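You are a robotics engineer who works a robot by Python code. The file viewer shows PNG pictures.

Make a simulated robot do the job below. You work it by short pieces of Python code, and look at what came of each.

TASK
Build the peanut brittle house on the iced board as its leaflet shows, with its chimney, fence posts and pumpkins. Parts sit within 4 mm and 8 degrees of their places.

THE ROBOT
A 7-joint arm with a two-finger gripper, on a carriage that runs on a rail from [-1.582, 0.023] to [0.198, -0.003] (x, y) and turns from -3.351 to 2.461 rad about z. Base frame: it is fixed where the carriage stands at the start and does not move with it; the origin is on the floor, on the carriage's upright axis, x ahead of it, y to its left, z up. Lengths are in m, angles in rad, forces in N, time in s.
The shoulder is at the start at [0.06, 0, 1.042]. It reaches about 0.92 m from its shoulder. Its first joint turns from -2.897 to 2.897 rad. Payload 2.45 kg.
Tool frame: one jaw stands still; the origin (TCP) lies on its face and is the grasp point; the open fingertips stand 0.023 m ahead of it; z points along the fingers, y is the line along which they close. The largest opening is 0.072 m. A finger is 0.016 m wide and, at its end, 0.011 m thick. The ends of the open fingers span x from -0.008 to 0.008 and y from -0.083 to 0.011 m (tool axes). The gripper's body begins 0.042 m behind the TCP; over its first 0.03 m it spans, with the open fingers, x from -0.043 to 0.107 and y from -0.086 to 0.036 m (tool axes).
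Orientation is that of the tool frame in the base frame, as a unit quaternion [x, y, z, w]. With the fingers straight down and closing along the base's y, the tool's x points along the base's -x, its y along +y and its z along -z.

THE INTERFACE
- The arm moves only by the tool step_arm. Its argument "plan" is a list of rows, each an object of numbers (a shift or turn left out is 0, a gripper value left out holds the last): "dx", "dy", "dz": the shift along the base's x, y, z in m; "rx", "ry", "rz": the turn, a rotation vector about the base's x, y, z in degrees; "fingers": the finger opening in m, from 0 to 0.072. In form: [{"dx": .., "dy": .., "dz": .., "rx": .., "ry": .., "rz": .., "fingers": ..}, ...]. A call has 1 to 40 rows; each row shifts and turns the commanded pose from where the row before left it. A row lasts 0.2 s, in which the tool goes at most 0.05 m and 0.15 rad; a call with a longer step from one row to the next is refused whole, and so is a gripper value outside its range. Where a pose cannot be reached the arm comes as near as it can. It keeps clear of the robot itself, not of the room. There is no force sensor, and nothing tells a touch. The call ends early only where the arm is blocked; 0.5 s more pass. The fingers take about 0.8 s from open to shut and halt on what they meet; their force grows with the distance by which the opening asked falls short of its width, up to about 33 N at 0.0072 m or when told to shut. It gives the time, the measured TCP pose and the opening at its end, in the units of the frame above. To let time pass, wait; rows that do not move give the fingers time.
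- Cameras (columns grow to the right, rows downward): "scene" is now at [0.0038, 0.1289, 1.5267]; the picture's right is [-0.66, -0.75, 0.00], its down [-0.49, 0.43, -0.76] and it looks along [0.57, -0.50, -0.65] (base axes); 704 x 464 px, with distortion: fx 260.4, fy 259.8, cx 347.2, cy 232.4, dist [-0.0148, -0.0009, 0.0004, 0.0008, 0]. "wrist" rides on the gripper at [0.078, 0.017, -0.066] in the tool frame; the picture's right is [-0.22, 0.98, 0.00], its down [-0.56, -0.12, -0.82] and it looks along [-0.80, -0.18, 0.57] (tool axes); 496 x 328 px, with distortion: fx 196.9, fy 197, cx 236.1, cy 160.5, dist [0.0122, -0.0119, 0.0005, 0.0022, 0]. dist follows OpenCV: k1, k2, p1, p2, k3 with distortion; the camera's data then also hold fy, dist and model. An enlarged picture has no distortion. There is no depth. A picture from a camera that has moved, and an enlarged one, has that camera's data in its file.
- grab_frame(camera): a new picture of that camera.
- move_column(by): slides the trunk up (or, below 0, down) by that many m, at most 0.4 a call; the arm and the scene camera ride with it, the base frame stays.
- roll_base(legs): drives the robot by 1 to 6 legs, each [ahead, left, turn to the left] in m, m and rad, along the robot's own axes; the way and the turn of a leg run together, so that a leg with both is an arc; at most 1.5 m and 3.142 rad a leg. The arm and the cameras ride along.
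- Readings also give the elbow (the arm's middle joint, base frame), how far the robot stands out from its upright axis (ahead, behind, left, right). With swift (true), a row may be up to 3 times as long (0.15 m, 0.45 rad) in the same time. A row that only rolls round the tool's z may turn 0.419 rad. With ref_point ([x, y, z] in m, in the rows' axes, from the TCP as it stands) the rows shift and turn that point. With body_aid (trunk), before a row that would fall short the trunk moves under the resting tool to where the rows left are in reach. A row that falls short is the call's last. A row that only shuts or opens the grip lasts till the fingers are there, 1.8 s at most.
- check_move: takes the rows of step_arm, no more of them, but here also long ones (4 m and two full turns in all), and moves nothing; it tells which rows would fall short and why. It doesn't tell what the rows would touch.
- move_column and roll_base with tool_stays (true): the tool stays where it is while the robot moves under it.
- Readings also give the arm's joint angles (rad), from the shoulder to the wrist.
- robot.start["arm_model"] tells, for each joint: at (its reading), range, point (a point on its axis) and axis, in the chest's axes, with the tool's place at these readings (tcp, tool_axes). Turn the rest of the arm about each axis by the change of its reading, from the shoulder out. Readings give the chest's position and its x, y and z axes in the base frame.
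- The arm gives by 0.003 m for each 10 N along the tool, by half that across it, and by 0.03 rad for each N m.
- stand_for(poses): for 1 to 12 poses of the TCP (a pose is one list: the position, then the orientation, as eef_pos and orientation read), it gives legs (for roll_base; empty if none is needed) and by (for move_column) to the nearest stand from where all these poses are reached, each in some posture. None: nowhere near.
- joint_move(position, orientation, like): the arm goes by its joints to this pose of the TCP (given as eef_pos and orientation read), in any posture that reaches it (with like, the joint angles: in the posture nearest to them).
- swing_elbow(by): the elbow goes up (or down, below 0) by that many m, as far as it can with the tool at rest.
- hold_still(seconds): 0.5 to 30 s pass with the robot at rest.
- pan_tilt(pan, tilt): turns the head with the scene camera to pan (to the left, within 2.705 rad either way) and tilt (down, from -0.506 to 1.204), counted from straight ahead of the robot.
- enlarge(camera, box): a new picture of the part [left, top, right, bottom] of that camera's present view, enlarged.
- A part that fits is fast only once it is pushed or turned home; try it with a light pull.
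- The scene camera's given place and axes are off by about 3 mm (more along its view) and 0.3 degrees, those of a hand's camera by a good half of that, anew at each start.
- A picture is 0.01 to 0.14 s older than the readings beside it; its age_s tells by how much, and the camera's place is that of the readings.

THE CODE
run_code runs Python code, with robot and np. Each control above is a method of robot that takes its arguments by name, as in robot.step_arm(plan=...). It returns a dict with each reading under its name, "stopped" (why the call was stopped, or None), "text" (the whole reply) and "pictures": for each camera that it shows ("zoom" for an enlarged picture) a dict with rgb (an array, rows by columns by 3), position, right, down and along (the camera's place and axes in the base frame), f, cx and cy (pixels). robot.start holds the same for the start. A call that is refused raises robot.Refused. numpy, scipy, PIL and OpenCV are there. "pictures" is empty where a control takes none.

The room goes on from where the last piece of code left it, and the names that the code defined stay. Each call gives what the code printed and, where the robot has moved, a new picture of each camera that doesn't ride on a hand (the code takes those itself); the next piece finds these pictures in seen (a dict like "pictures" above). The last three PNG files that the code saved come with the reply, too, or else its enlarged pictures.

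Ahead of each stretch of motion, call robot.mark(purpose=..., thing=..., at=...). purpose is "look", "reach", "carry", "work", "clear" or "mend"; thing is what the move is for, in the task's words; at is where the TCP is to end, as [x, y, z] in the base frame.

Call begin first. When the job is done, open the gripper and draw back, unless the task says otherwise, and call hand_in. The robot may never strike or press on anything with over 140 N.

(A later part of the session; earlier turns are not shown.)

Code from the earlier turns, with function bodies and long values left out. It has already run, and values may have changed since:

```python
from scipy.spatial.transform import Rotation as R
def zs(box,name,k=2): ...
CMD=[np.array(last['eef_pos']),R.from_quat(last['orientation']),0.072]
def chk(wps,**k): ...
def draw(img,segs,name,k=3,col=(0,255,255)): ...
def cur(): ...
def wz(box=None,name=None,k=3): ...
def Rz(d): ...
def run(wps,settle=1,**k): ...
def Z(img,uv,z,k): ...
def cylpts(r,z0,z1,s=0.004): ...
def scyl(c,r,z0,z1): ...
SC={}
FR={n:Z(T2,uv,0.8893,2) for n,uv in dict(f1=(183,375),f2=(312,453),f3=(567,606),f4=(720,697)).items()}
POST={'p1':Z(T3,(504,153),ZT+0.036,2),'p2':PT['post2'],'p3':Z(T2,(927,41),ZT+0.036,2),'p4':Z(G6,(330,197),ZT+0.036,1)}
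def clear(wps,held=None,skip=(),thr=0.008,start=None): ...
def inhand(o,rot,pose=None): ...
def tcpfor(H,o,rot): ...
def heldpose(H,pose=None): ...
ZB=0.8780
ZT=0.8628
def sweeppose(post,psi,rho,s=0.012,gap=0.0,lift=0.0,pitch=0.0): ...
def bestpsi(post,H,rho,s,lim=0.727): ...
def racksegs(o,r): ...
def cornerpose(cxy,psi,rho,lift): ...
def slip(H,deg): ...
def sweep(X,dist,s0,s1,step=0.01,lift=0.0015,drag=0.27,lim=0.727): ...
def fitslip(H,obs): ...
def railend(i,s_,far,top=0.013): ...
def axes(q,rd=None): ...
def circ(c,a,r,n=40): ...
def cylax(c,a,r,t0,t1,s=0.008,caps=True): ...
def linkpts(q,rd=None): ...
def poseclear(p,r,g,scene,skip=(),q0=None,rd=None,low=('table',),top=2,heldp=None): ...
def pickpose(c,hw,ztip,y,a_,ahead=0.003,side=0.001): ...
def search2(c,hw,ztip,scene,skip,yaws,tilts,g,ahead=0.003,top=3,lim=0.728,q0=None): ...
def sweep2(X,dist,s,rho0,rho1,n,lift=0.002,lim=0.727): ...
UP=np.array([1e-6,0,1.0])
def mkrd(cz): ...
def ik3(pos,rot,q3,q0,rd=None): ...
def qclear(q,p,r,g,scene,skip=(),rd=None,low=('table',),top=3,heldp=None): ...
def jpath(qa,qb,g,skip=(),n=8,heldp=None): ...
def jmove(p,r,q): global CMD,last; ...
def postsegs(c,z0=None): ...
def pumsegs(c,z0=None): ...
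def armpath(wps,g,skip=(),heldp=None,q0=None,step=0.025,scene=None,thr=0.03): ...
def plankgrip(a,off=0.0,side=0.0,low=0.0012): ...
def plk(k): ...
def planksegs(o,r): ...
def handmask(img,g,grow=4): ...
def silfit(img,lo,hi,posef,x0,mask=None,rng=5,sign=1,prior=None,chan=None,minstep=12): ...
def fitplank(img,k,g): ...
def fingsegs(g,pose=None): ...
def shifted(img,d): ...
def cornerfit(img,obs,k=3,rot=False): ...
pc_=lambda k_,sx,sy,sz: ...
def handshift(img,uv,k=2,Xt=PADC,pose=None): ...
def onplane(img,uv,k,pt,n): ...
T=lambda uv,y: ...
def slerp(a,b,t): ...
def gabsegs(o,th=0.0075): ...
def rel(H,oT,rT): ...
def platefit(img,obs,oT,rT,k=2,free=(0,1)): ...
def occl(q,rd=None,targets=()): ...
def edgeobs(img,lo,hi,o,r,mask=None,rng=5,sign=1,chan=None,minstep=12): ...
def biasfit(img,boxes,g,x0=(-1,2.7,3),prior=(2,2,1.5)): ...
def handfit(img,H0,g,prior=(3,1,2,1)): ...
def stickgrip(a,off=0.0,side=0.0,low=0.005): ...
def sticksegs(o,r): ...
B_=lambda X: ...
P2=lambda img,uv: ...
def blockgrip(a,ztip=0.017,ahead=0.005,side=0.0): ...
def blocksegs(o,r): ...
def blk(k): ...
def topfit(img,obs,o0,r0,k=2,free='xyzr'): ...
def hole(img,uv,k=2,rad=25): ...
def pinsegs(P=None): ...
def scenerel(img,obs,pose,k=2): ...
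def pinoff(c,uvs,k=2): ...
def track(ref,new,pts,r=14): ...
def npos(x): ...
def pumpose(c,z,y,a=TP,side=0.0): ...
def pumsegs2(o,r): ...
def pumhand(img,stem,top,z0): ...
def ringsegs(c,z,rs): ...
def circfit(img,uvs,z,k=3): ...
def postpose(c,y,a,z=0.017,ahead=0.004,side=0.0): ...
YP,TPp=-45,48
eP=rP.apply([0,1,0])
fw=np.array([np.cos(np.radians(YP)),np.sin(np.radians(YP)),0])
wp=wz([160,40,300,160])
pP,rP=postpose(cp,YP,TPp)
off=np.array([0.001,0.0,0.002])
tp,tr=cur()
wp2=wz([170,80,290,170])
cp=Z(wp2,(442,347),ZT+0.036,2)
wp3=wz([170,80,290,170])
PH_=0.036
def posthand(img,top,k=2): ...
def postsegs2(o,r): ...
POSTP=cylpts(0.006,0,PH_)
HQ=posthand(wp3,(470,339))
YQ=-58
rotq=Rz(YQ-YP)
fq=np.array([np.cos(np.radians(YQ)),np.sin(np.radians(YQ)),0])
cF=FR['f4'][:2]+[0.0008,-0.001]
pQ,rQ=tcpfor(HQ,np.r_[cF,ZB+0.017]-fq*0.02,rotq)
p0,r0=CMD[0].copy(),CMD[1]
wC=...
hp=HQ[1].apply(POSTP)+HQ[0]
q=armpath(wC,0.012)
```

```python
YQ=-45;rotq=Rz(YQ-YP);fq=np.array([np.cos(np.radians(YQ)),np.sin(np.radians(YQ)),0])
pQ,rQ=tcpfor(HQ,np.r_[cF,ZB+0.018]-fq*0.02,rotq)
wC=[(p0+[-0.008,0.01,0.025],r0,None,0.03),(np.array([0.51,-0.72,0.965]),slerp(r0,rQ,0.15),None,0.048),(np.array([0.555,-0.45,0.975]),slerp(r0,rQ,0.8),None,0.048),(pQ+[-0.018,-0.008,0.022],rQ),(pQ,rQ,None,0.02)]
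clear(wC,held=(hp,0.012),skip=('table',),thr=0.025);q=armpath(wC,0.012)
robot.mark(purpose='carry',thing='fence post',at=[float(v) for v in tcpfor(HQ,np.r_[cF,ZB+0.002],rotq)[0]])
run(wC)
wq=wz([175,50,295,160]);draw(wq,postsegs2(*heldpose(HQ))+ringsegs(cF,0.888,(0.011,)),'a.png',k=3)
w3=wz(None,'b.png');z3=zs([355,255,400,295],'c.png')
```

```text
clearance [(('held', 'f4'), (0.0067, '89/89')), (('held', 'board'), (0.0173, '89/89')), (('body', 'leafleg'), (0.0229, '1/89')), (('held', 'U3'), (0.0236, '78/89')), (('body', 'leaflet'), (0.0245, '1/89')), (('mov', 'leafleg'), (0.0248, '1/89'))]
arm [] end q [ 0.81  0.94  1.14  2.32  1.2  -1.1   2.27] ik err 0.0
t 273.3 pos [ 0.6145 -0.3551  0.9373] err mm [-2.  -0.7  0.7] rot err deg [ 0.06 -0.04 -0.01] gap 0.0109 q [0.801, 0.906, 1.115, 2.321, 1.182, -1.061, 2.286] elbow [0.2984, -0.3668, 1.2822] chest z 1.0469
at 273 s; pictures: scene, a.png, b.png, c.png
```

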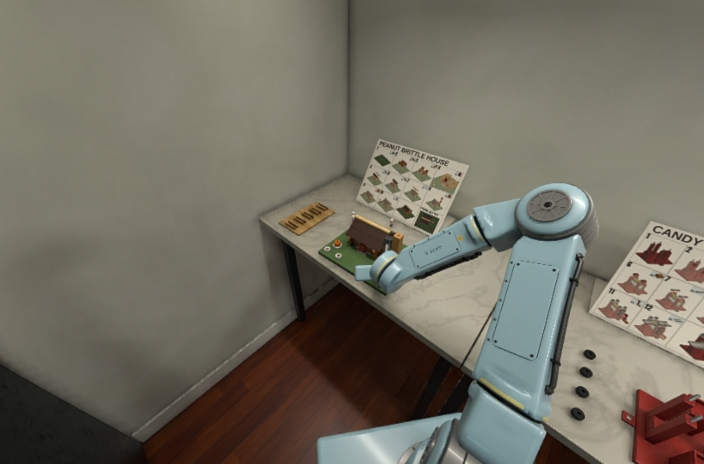

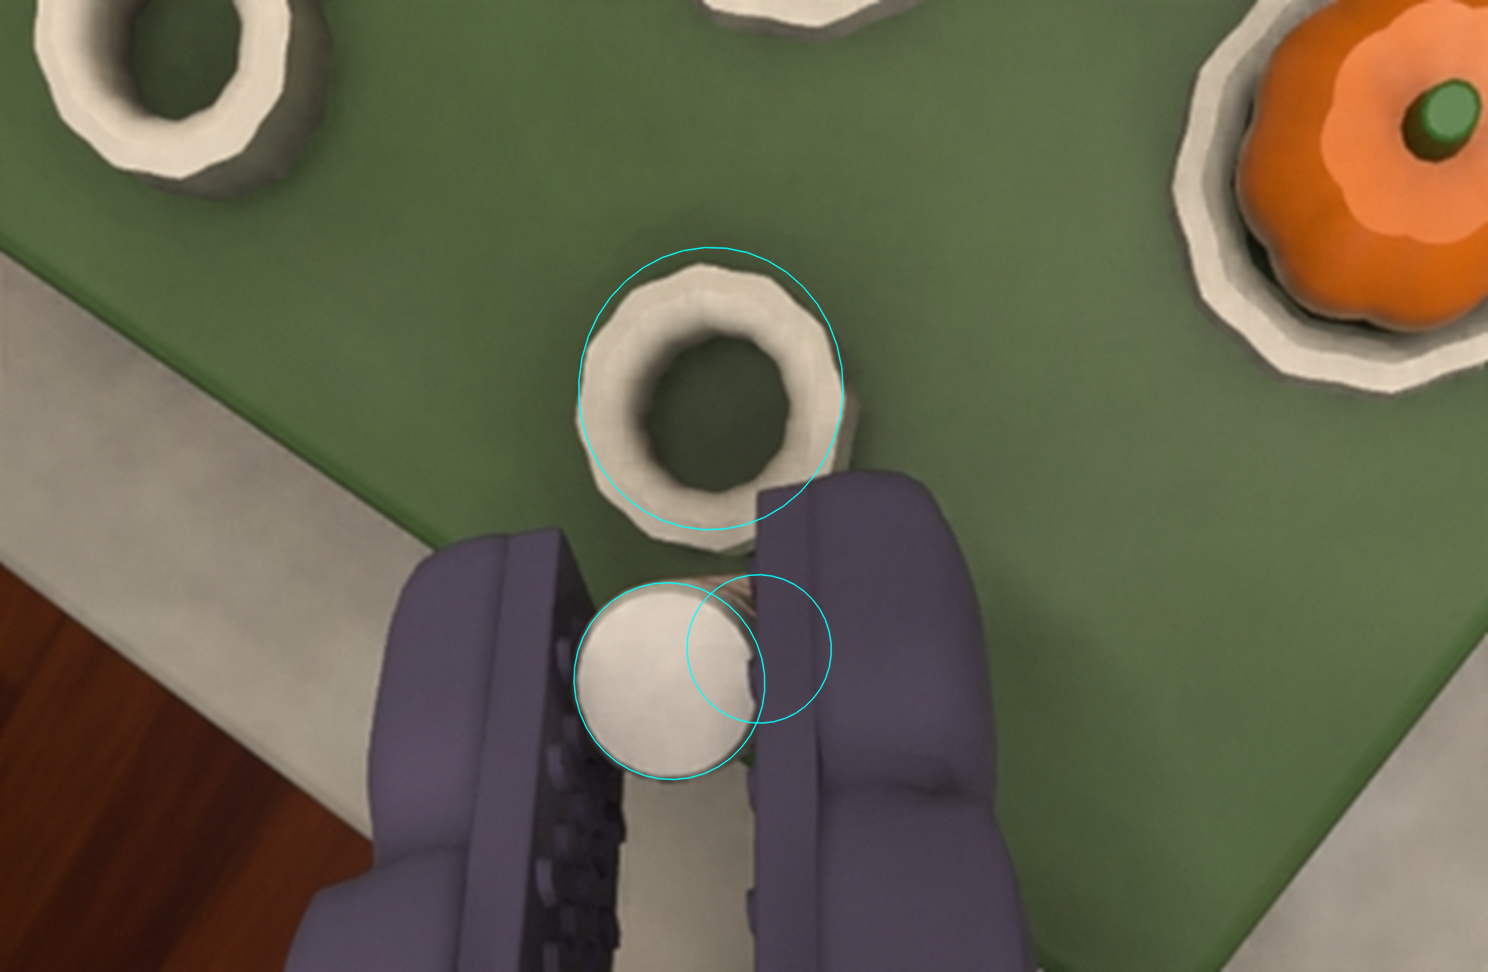

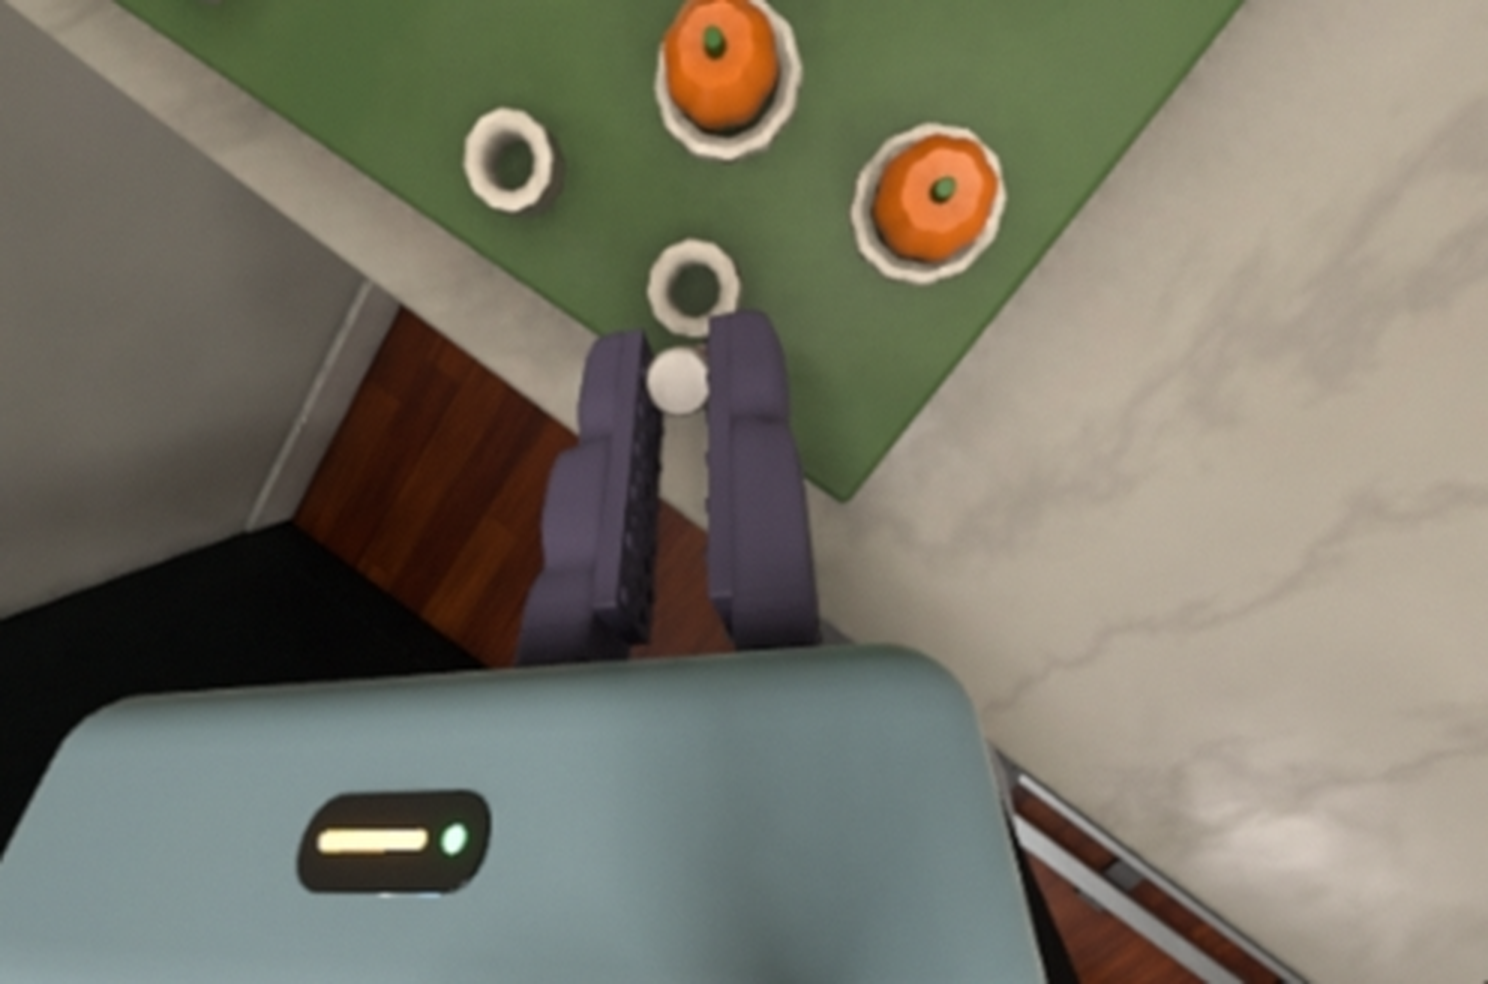

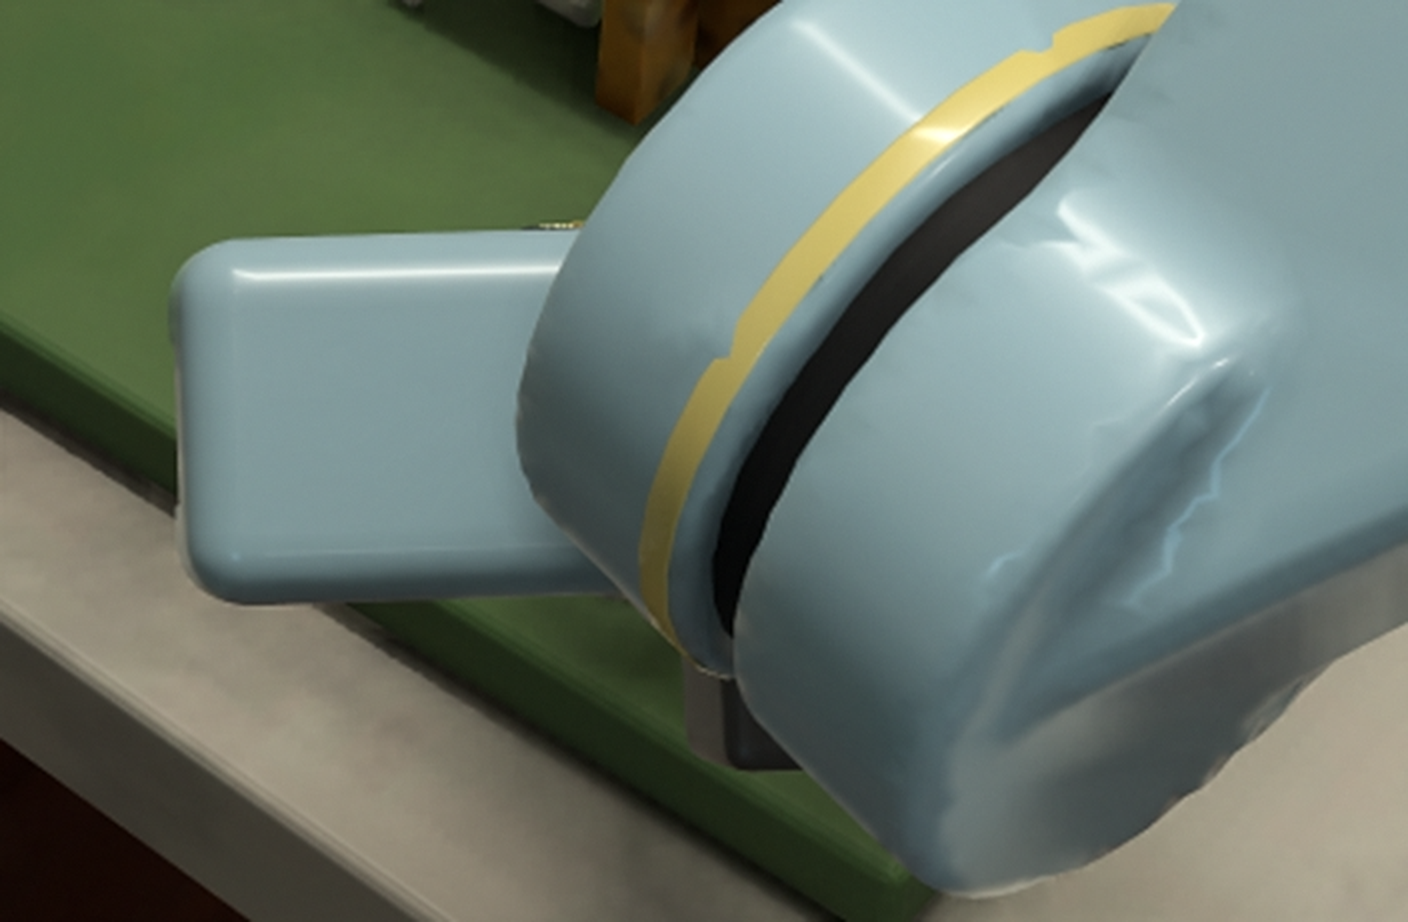

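```python
ZR=0.8885
cf=circfit(wq,[(702,264),(769,278),(823,326),(845,405),(722,552),(652,536),(598,487),(576,413),(590,342),(634,288)],ZR)
cF4=cf[:2].copy();wl=wz([130,0,360,152])
LMp=[np.r_[cF4+FR['f3'][:2]-FR['f4'][:2],ZR],Z(w3,(943,188),ZB+0.024,3),Z(w3,(713,38),ZB+0.024,3)]
p1,r1=tcpfor(HQ,np.r_[cF4,ZR+0.002],rotq)
run([(p1+[0.0015,0.0004,0],r1,None,0.012)])
wn=wz([130,0,360,152]);d_=track(wl,wn,LMp,r=20);rel(HQ,np.r_[cF4,ZR],R.identity())
wq2=wz([185,80,285,160]);draw(wq2,postsegs2(*heldpose(HQ))+ringsegs(cF4,ZR,(cf[2],)),'a.png',k=2)
```

```text
circle [ 0.6405 -0.371   0.0112] res mm [-0.02 -0.05  0.04 -0.05  0.12 -0.09 -0.02 -0.04  0.04  0.07]
t 274.2 pos [ 0.6299 -0.3671  0.9326] err mm [-1.3 -0.2  1.5] rot err deg [-0.06 -0.   -0.04] gap 0.0109 q [0.778, 0.937, 1.101, 2.257, 1.19, -1.051, 2.238] elbow [0.3073, -0.3735, 1.2737] chest z 1.0465
    [-0.09  0.32] 0.99
    [-0.1   0.54] 0.95
    [-0.18  0.51] 0.97
off (len,up,normal) mm [0.2 0.2 3.5] deg [-0.06 -0.   -0.04]
at 274 s; pictures: scene, a.png
```

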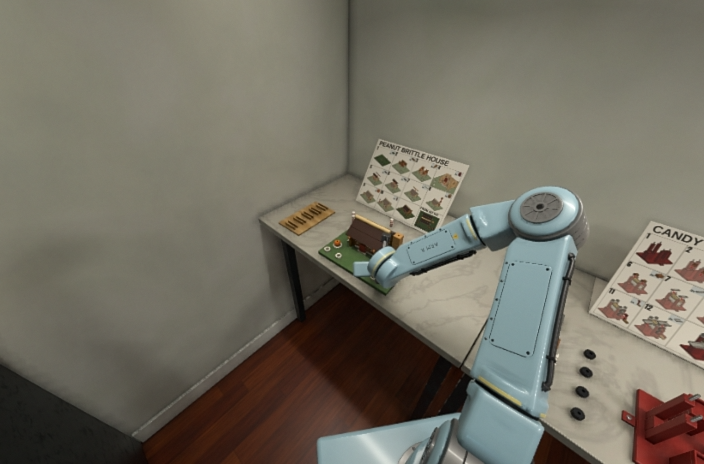

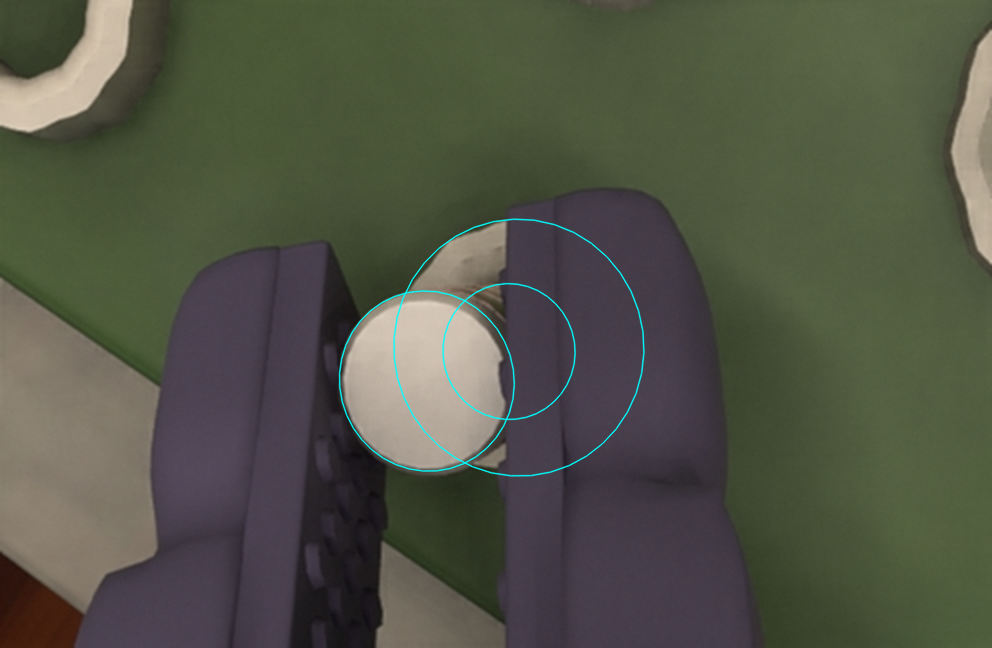

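```python
run([(CMD[0]+[0,-0.0003,-0.011],CMD[1],None,0.004)])
rel(HQ,np.r_[cF4,ZB],R.identity())
wq3=wz([185,80,285,160]);draw(wq3,postsegs2(*heldpose(HQ))+ringsegs(cF4,ZR,(cf[2],)),'a.png',k=2)
```

```text
t 275.3 pos [ 0.6303 -0.3687  0.9215] err mm [-0.9 -1.5  1.4] rot err deg [-0.08  0.    0.08] gap 0.0109 q [0.768, 0.965, 1.084, 2.257, 1.162, -1.068, 2.258] elbow [0.309, -0.3791, 1.2618] chest z 1.0465
off (len,up,normal) mm [ 0.6 -1.4  2.9] deg [-0.08  0.    0.08]
at 275 s; pictures: scene, a.png
```

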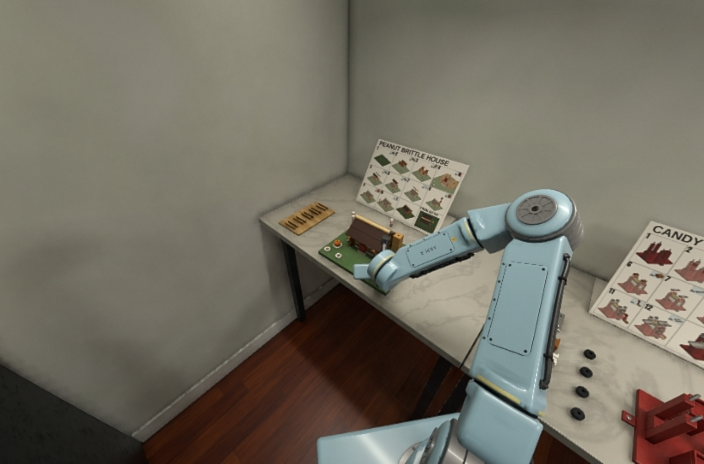

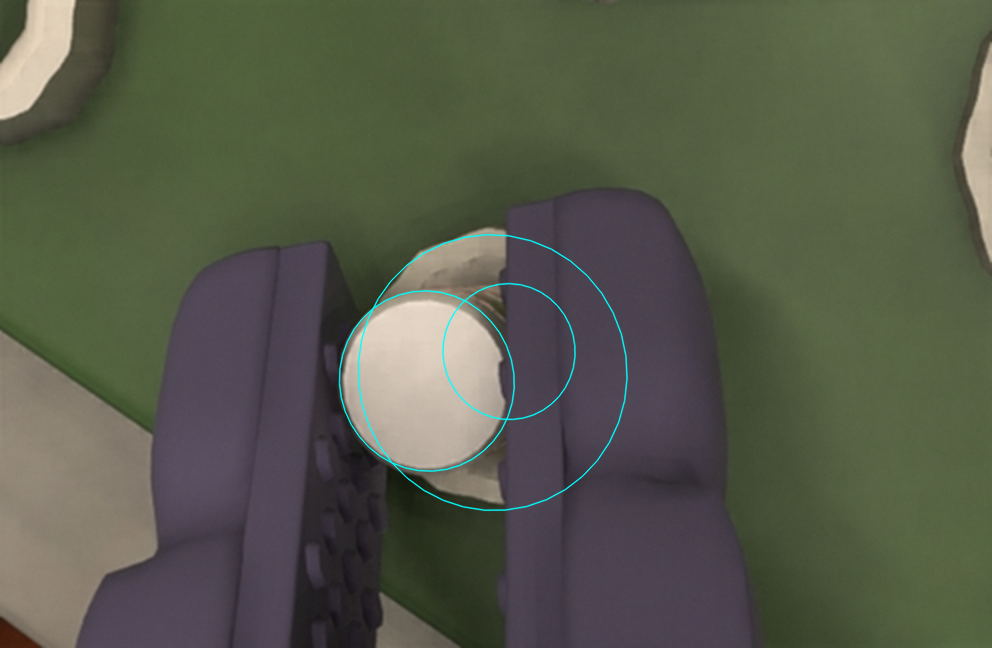

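```python
SC['P4']=scyl(np.r_[cF4,0],0.006,ZB,ZB+0.039)
p0,r0=CMD[0]+[0,0.0005,-0.0005],CMD[1];ey=r0.apply([0,1,0]);ez=r0.apply([0,0,1])
YP,TPp=-67,57
pP,rP=postpose(POST['p3'],YP,TPp,ahead=0.003);eP=rP.apply([0,1,0]);fw=np.array([np.cos(np.radians(YP)),np.sin(np.radians(YP)),0])
wA=[(p0,r0,0.026),(p0,r0),(p0+ey*0.003+[0,0,0.002],r0),(p0+ey*0.005-ez*0.018+[0,0,0.022],r0,None,0.02)]
pH=pP+[0,0,0.03]-fw*0.012+eP*0.005
wB=[(np.array([0.65,-0.385,1.02]),slerp(r0,rP,0.2),None,0.048),(np.array([0.705,-0.48,1.05]),slerp(r0,rP,0.5),None,0.048),(np.array([0.74,-0.60,1.025]),slerp(r0,rP,0.9),None,0.048),(pH+[0,0,0.03]-fw*0.008,rP),(pH,rP)]
clear(wA+wB+[(pP+eP*0.003-fw*0.003+[0,0,0.008],rP),(pP,rP)],thr=0.028,skip=('table','board'));q=armpath(wA+wB+[(pP,rP)],0.026,thr=0.04);print(axes(q)[0][3]);chk(wA+wB+[(pP,rP)])
```

```text
clearance [(('fix', 'P4'), (-0.0025, '2/88')), (('fix', 'p3'), (0.0, '88/88')), (('fix', 'f4'), (0.0078, '2/88')), (('mov', 'p3'), (0.0099, '85/88')), (('mov', 'f4'), (0.0121, '3/88')), (('mov', 'P4'), (0.0128, '5/88')), (('fix', 'U2'), (0.0222, '2/88')), (('body', 'gf'), (0.0226, '88/88')), (('box', 'rl'), (0.0229, '88/88')), (('mov', 'f3'), (0.0231, '2/88')), (('body', 'rl'), (0.0234, '88/88')), (('fix', 'pk3'), (0.0255, '3/88')), (('fix', 'U3'), (0.0255, '3/88')), (('fix', 'pk2'), (0.0271, '2/88'))]
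arm [] end q [ 0.4   1.4   1.05  0.69  1.97 -1.13  1.15] ik err 0.0
[ 0.456  -0.3832  1.0959]
17 rows; max wrist dist 0.7138 every row is in reach
at 275 s; pictures: scene
```

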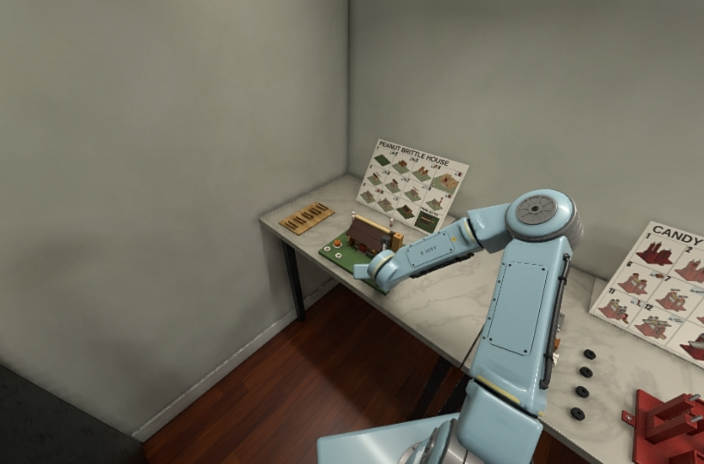

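```python
robot.mark(purpose='clear',thing='fence post',at=[float(v) for v in wA[-1][0]])
run(wA,settle=0)
wk4=wz([150,20,330,160]);draw(wk4,postsegs(cF4,ZB+0.002)[1:]+ringsegs(cF4,ZR,(0.0112,)),'a.png',k=3)
robot.mark(purpose='reach',thing='fence post',at=[float(v) for v in pP])
run(wB)
wp=wz([160,40,300,160]);draw(wp,postsegs(POST['p3']),'b.png',k=3)
z3=zs([322,205,422,290],'c.png')
```

```text
t 277.0 pos [ 0.6192 -0.3608  0.953 ] err mm [ 0.1  0.9 -2. ] rot err deg [-0.08 -0.09  0.1 ] gap 0.0256 q [0.815, 0.874, 1.138, 2.295, 1.223, -1.019, 2.225] elbow [0.293, -0.3603, 1.2946] chest z 1.0469
t 279.9 pos [ 0.7487 -0.6471  0.9311] err mm [-3.9  1.  -2.3] rot err deg [ 0.13 -0.19  0.04] gap 0.0256 q [0.452, 1.307, 1.004, 0.841, 2.004, -1.117, 1.218] elbow [0.4363, -0.3916, 1.1326] chest z 1.047
at 280 s; pictures: scene, a.png, b.png, c.png
```

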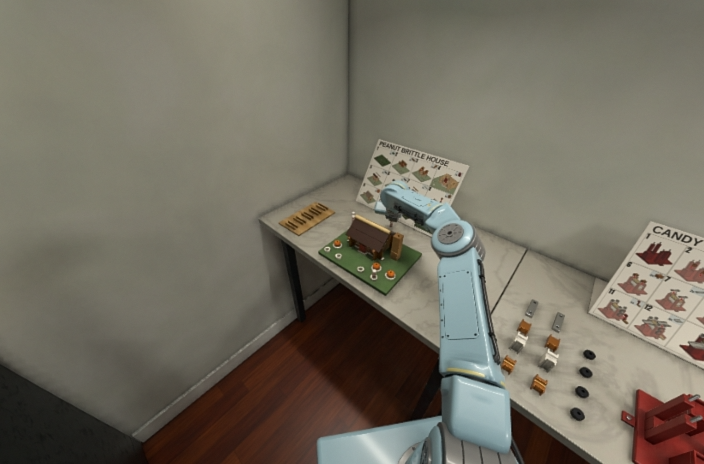

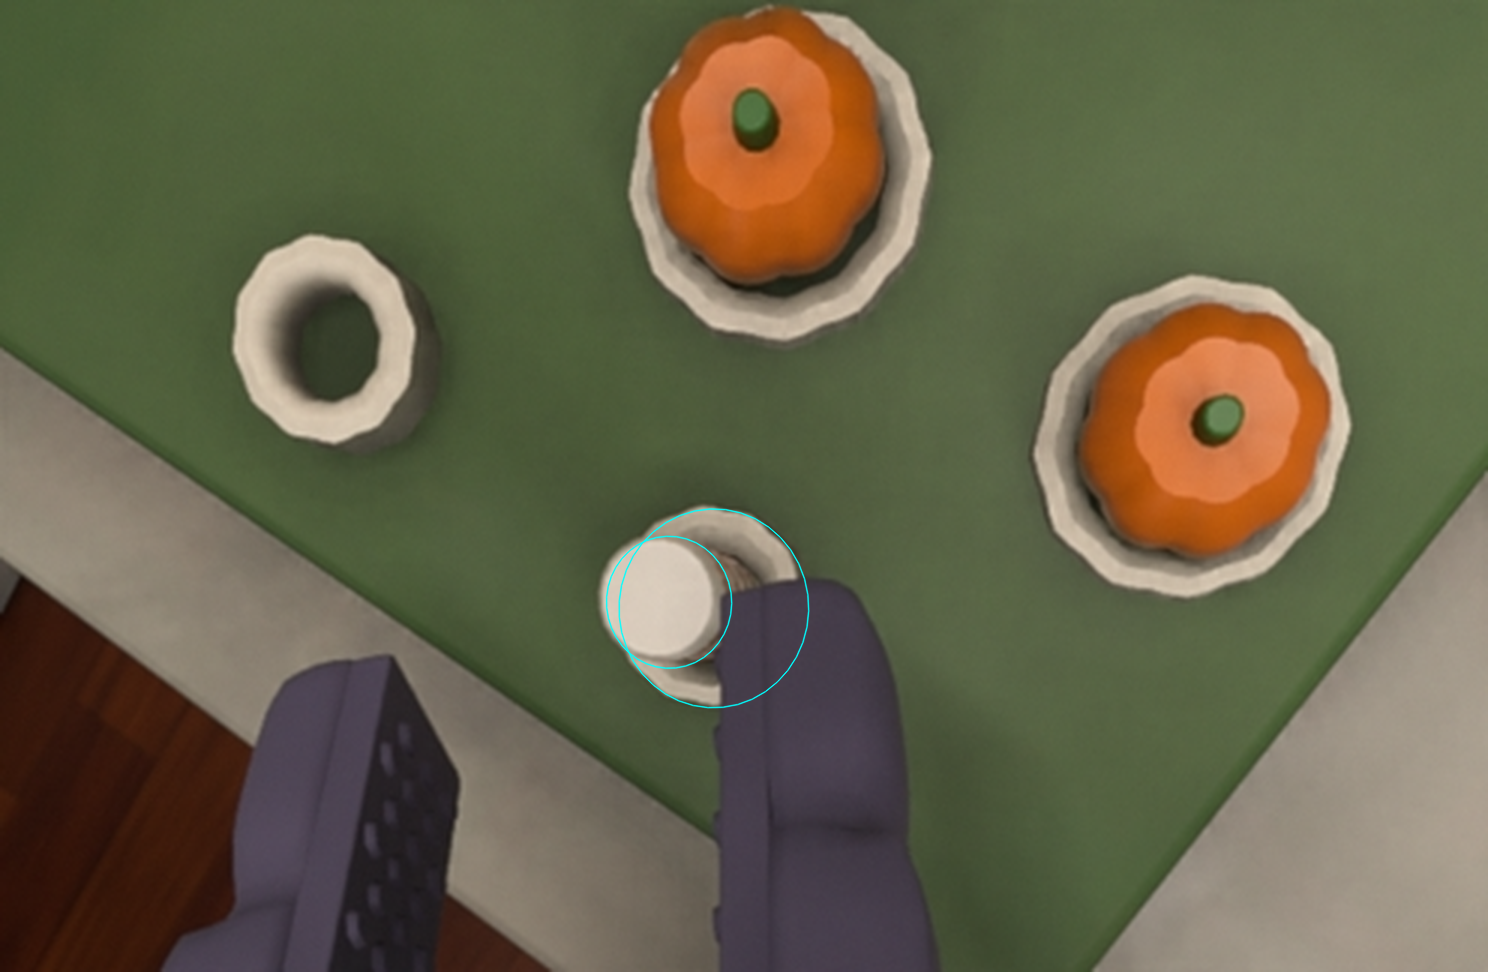

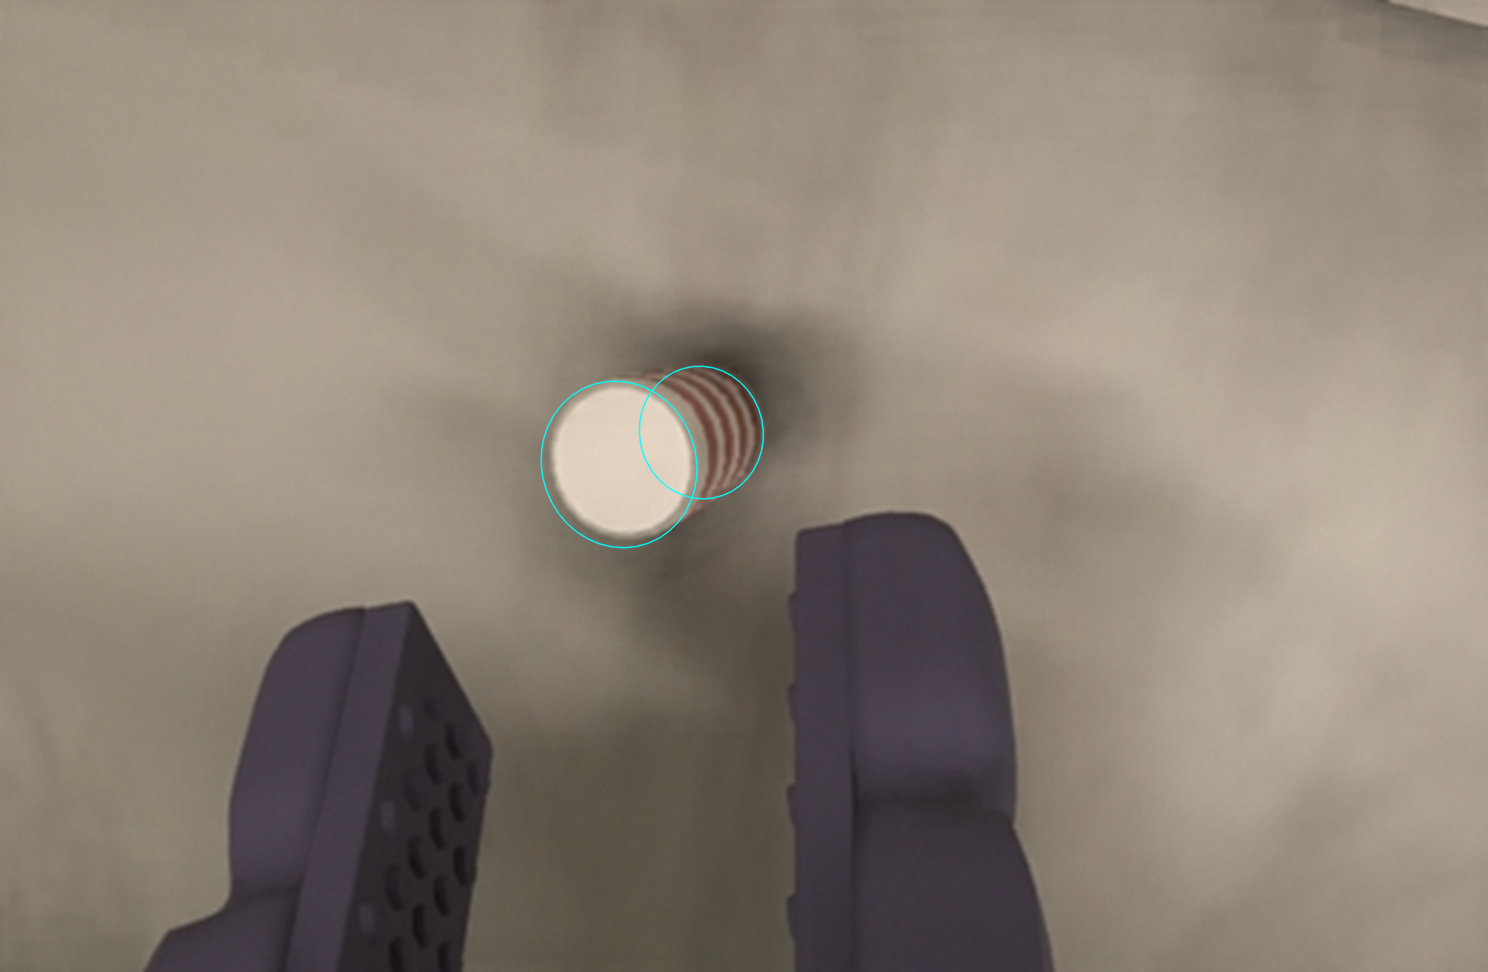

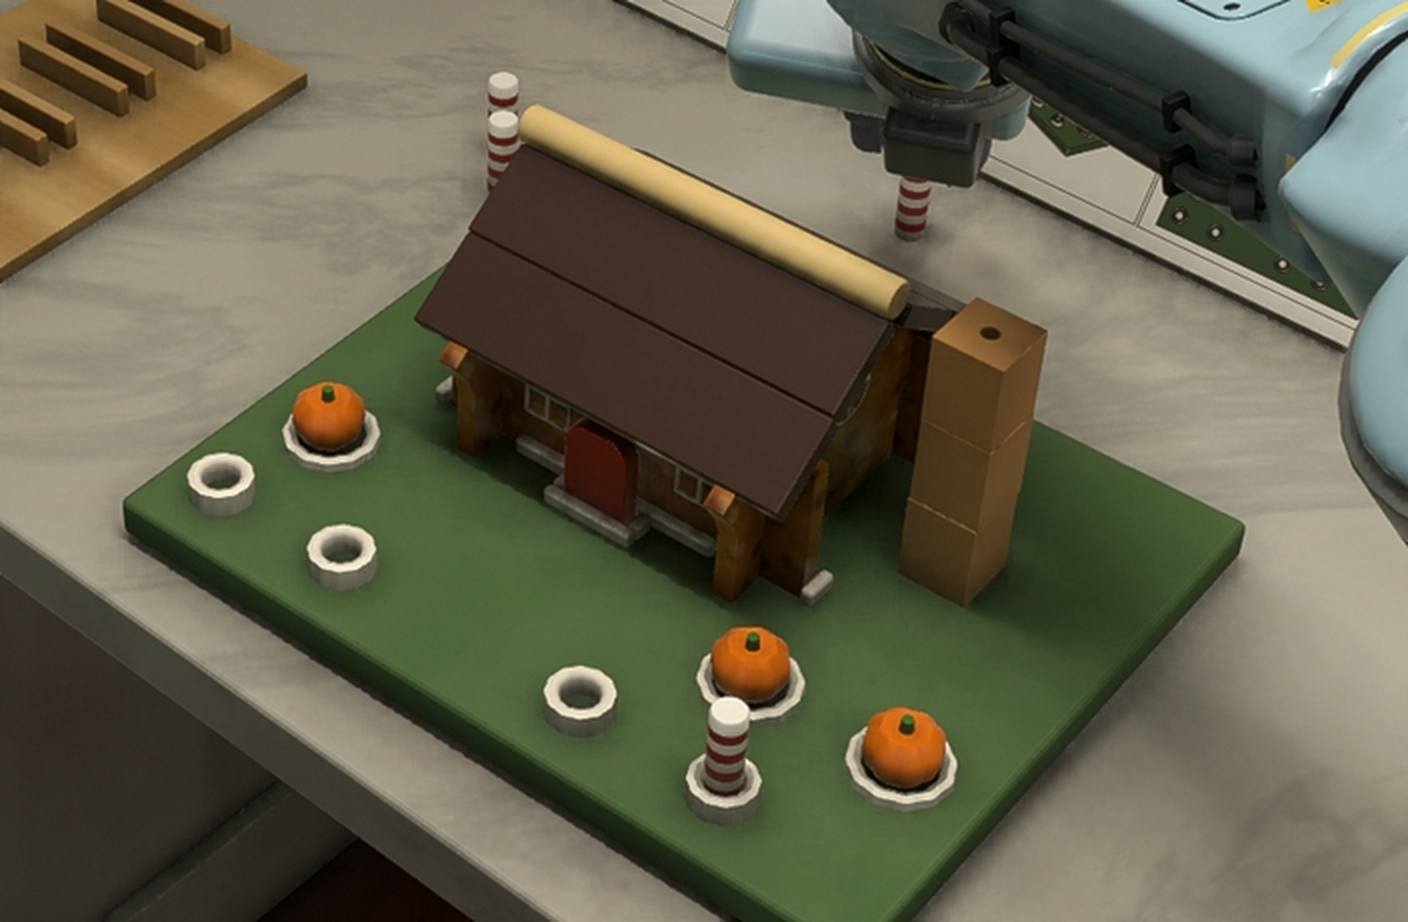

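```python
cp=Z(wp,(622,460),ZT+0.036,3);print(cp)
pP,rP=postpose(cp,YP,TPp,ahead=0.003);off=np.array([0.002,-0.0005,0.0015])
run([(pP+off+eP*0.003-fw*0.003+[0,0,0.008],rP,None,0.012),(pP+off+eP*0.0005,rP)])
tp,tr=cur();print('lowest corner above table',(tp+tr.apply([-0.008,0,0.023]))[2]-ZT,'top in hand',np.round(tr.inv().apply(cp-tp)*1000,1),np.round(rP.inv().apply(cp-pP)*1000,1))
wp2=wz([170,80,290,170]);draw(wp2,postsegs(cp),'a.png',k=2)
```

```text
[ 0.7712 -0.664   0.8988]
t 281.1 pos [ 0.7611 -0.6576  0.9043] err mm [-2.1  0.8 -0.7] rot err deg [ 0.19 -0.25  0.1 ] gap 0.0256 q [0.391, 1.391, 1.011, 0.681, 2.009, -1.108, 1.133] elbow [0.4582, -0.3835, 1.1] chest z 1.0471
lowest corner above table 0.0178203447281734 top in hand [ 5.2 -6.7  9.9] [ 5.5 -6.3  9.1]
at 281 s; pictures: scene, a.png
```

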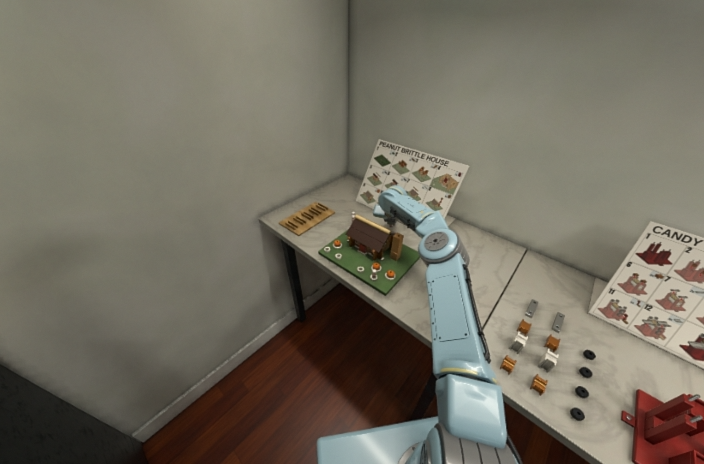

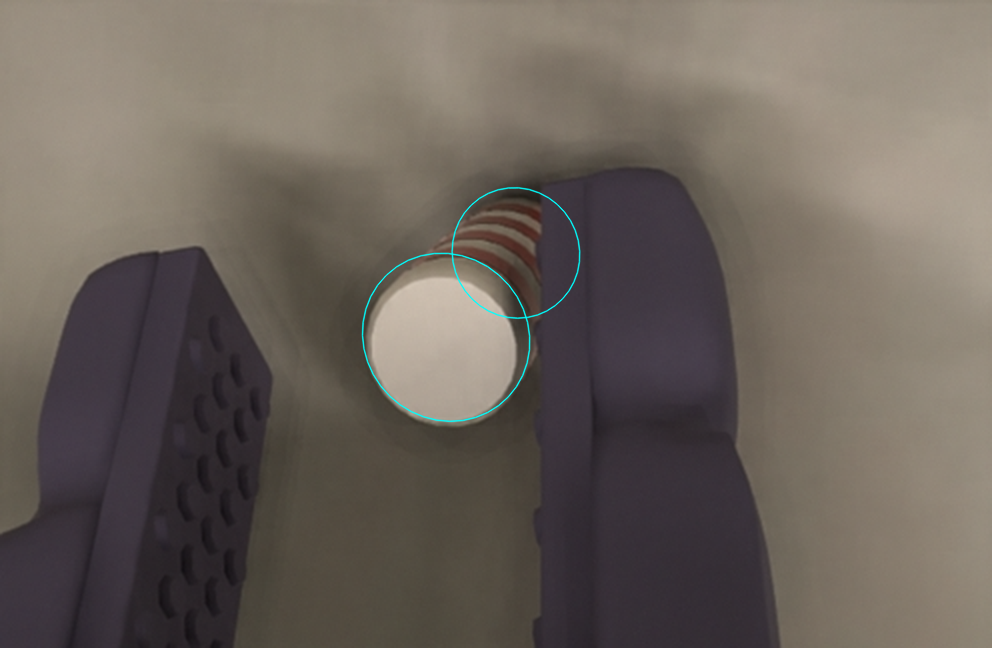

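```python
run([(CMD[0]-eP*0.001,CMD[1],0.0082)],settle=4)
wp3=wz([170,80,290,170]);HQ=posthand(wp3,(470,346));draw(wp3,postsegs2(*heldpose(HQ)),'a.png',k=2)
```

```text
t 282.4 pos [ 0.7627 -0.6582  0.9043] err mm [-1.5 -0.3 -0.7] rot err deg [ 0.19 -0.2  -0.42] gap 0.0107 q [0.382, 1.396, 1.009, 0.665, 2.012, -1.115, 1.136] elbow [0.4594, -0.3789, 1.0954] chest z 1.0471
at 282 s; pictures: scene, a.png
```

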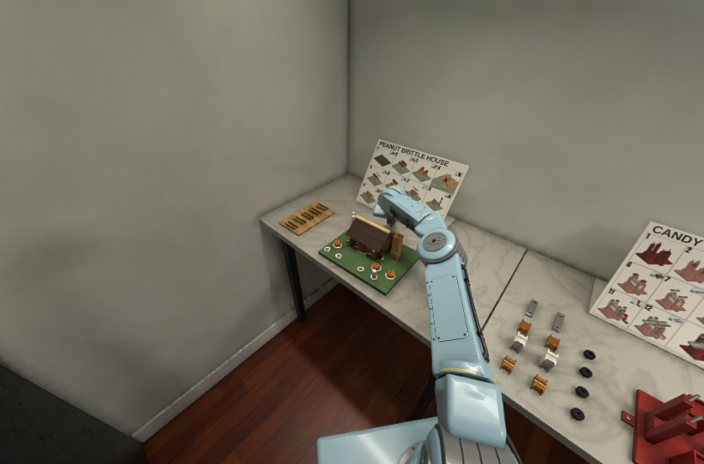

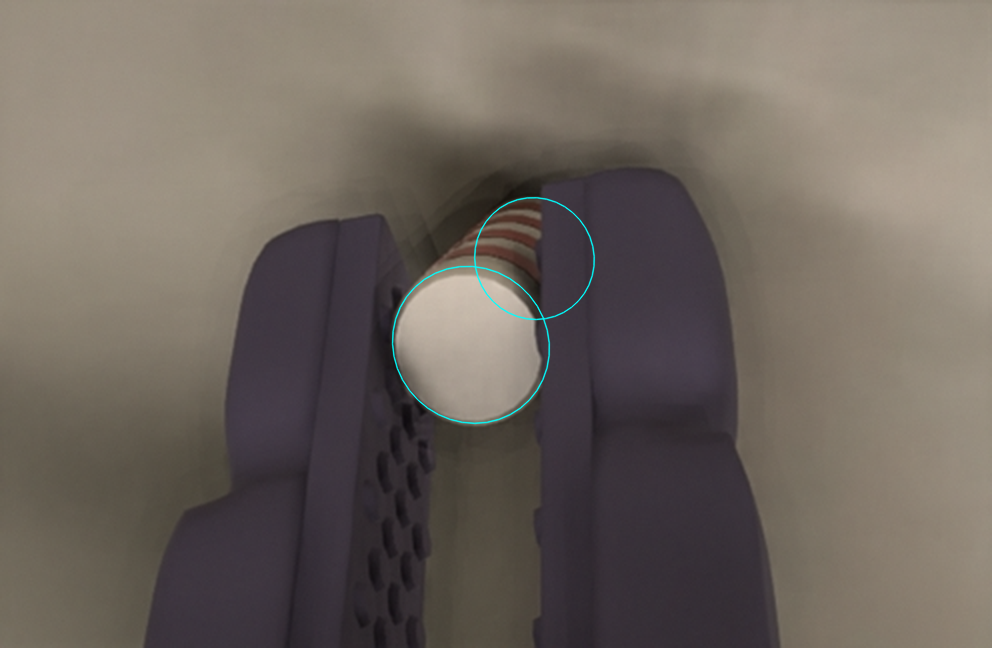

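```python
HQ=posthand(wp3,(469,347));del SC['p3']
cf3=circfit(wk4,[(315,235),(360,244),(398,280),(416,330),(408,383),(378,424),(333,443),(286,433),(250,397),(233,346),(240,294),(271,253)],ZR);cF=cf3[:2]
YQ=-67;rotq=Rz(YQ-YP);fq=np.array([np.cos(np.radians(YQ)),np.sin(np.radians(YQ)),0])
pQ,rQ=tcpfor(HQ,np.r_[cF,ZB+0.018]-fq*0.016,rotq);p0,r0=CMD[0].copy(),CMD[1]
wC=[(p0+[-0.003,0.006,0.035],r0,None,0.035),(np.array([0.745,-0.615,1.02]),r0,None,0.048),(np.array([0.72,-0.53,1.065]),slerp(r0,rQ,0.4),None,0.048),(np.array([0.695,-0.42,1.045]),slerp(r0,rQ,0.8),None,0.048),(pQ+[0.002,-0.008,0.035],rQ,None,0.048),(pQ,rQ,None,0.02)]
hp=HQ[1].apply(POSTP)+HQ[0]
clear(wC+[tcpfor(HQ,np.r_[cF,ZB+0.012],rotq),tcpfor(HQ,np.r_[cF,ZB+0.002],rotq)],held=(hp,0.012),skip=('table',),thr=0.03);q=armpath(wC,0.012,thr=0.04);print(axes(q)[0][3]);chk(wC)
```

```text
circle [ 0.6954 -0.3693  0.0112] res mm [-0.03  0.06  0.05  0.13 -0.07 -0.16 -0.02  0.11  0.04  0.03 -0.   -0.13]
clearance [(('held', 'f3'), (-0.0048, '86/86')), (('held', 'board'), (0.0013, '86/86')), (('fix', 'f3'), (0.0085, '86/86')), (('mov', 'f3'), (0.0086, '86/86')), (('fix', 'board'), (0.0191, '86/86')), (('mov', 'board'), (0.0192, '86/86')), (('fix', 'U2'), (0.0236, '86/86')), (('box', 'rl'), (0.0265, '1/86')), (('fix', 'P4'), (0.0265, '86/86')), (('body', 'gf'), (0.0269, '1/86')), (('body', 'rl'), (0.027, '1/86')), (('fix', 'f4'), (0.0272, '86/86')), (('fix', 'pk2'), (0.0278, '86/86'))]
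arm [] end q [ 0.44  0.84  0.91  2.02  1.72 -1.08  2.34] ik err 0.0
[ 0.401  -0.3152  1.3017]
15 rows; max wrist dist 0.7136 every row is in reach
at 282 s; pictures: scene
```

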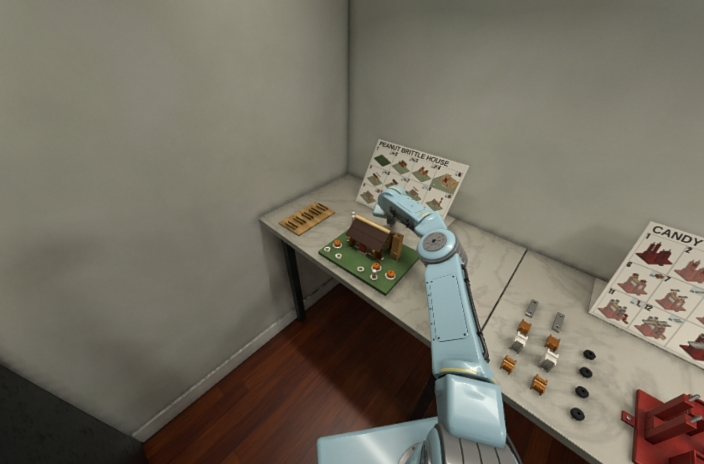

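```python
robot.mark(purpose='carry',thing='fence post',at=[float(v) for v in tcpfor(HQ,np.r_[cF,ZB+0.002],rotq)[0]])
run(wC)
wq=wz([175,50,295,160]);draw(wq,postsegs2(*heldpose(HQ))+ringsegs(cF,ZR,(0.0112,)),'a.png',k=3)
w3=wz(None,'b.png')
```

```text
t 285.9 pos [ 0.6815 -0.3496  0.9363] err mm [ 0.5 -1.3 -1.1] rot err deg [-0.06 -0.02 -0.03] gap 0.0107 q [0.443, 0.838, 0.913, 2.012, 1.726, -1.086, 2.334] elbow [0.3991, -0.3151, 1.2986] chest z 1.0457
at 286 s; pictures: scene, a.png, b.png
```

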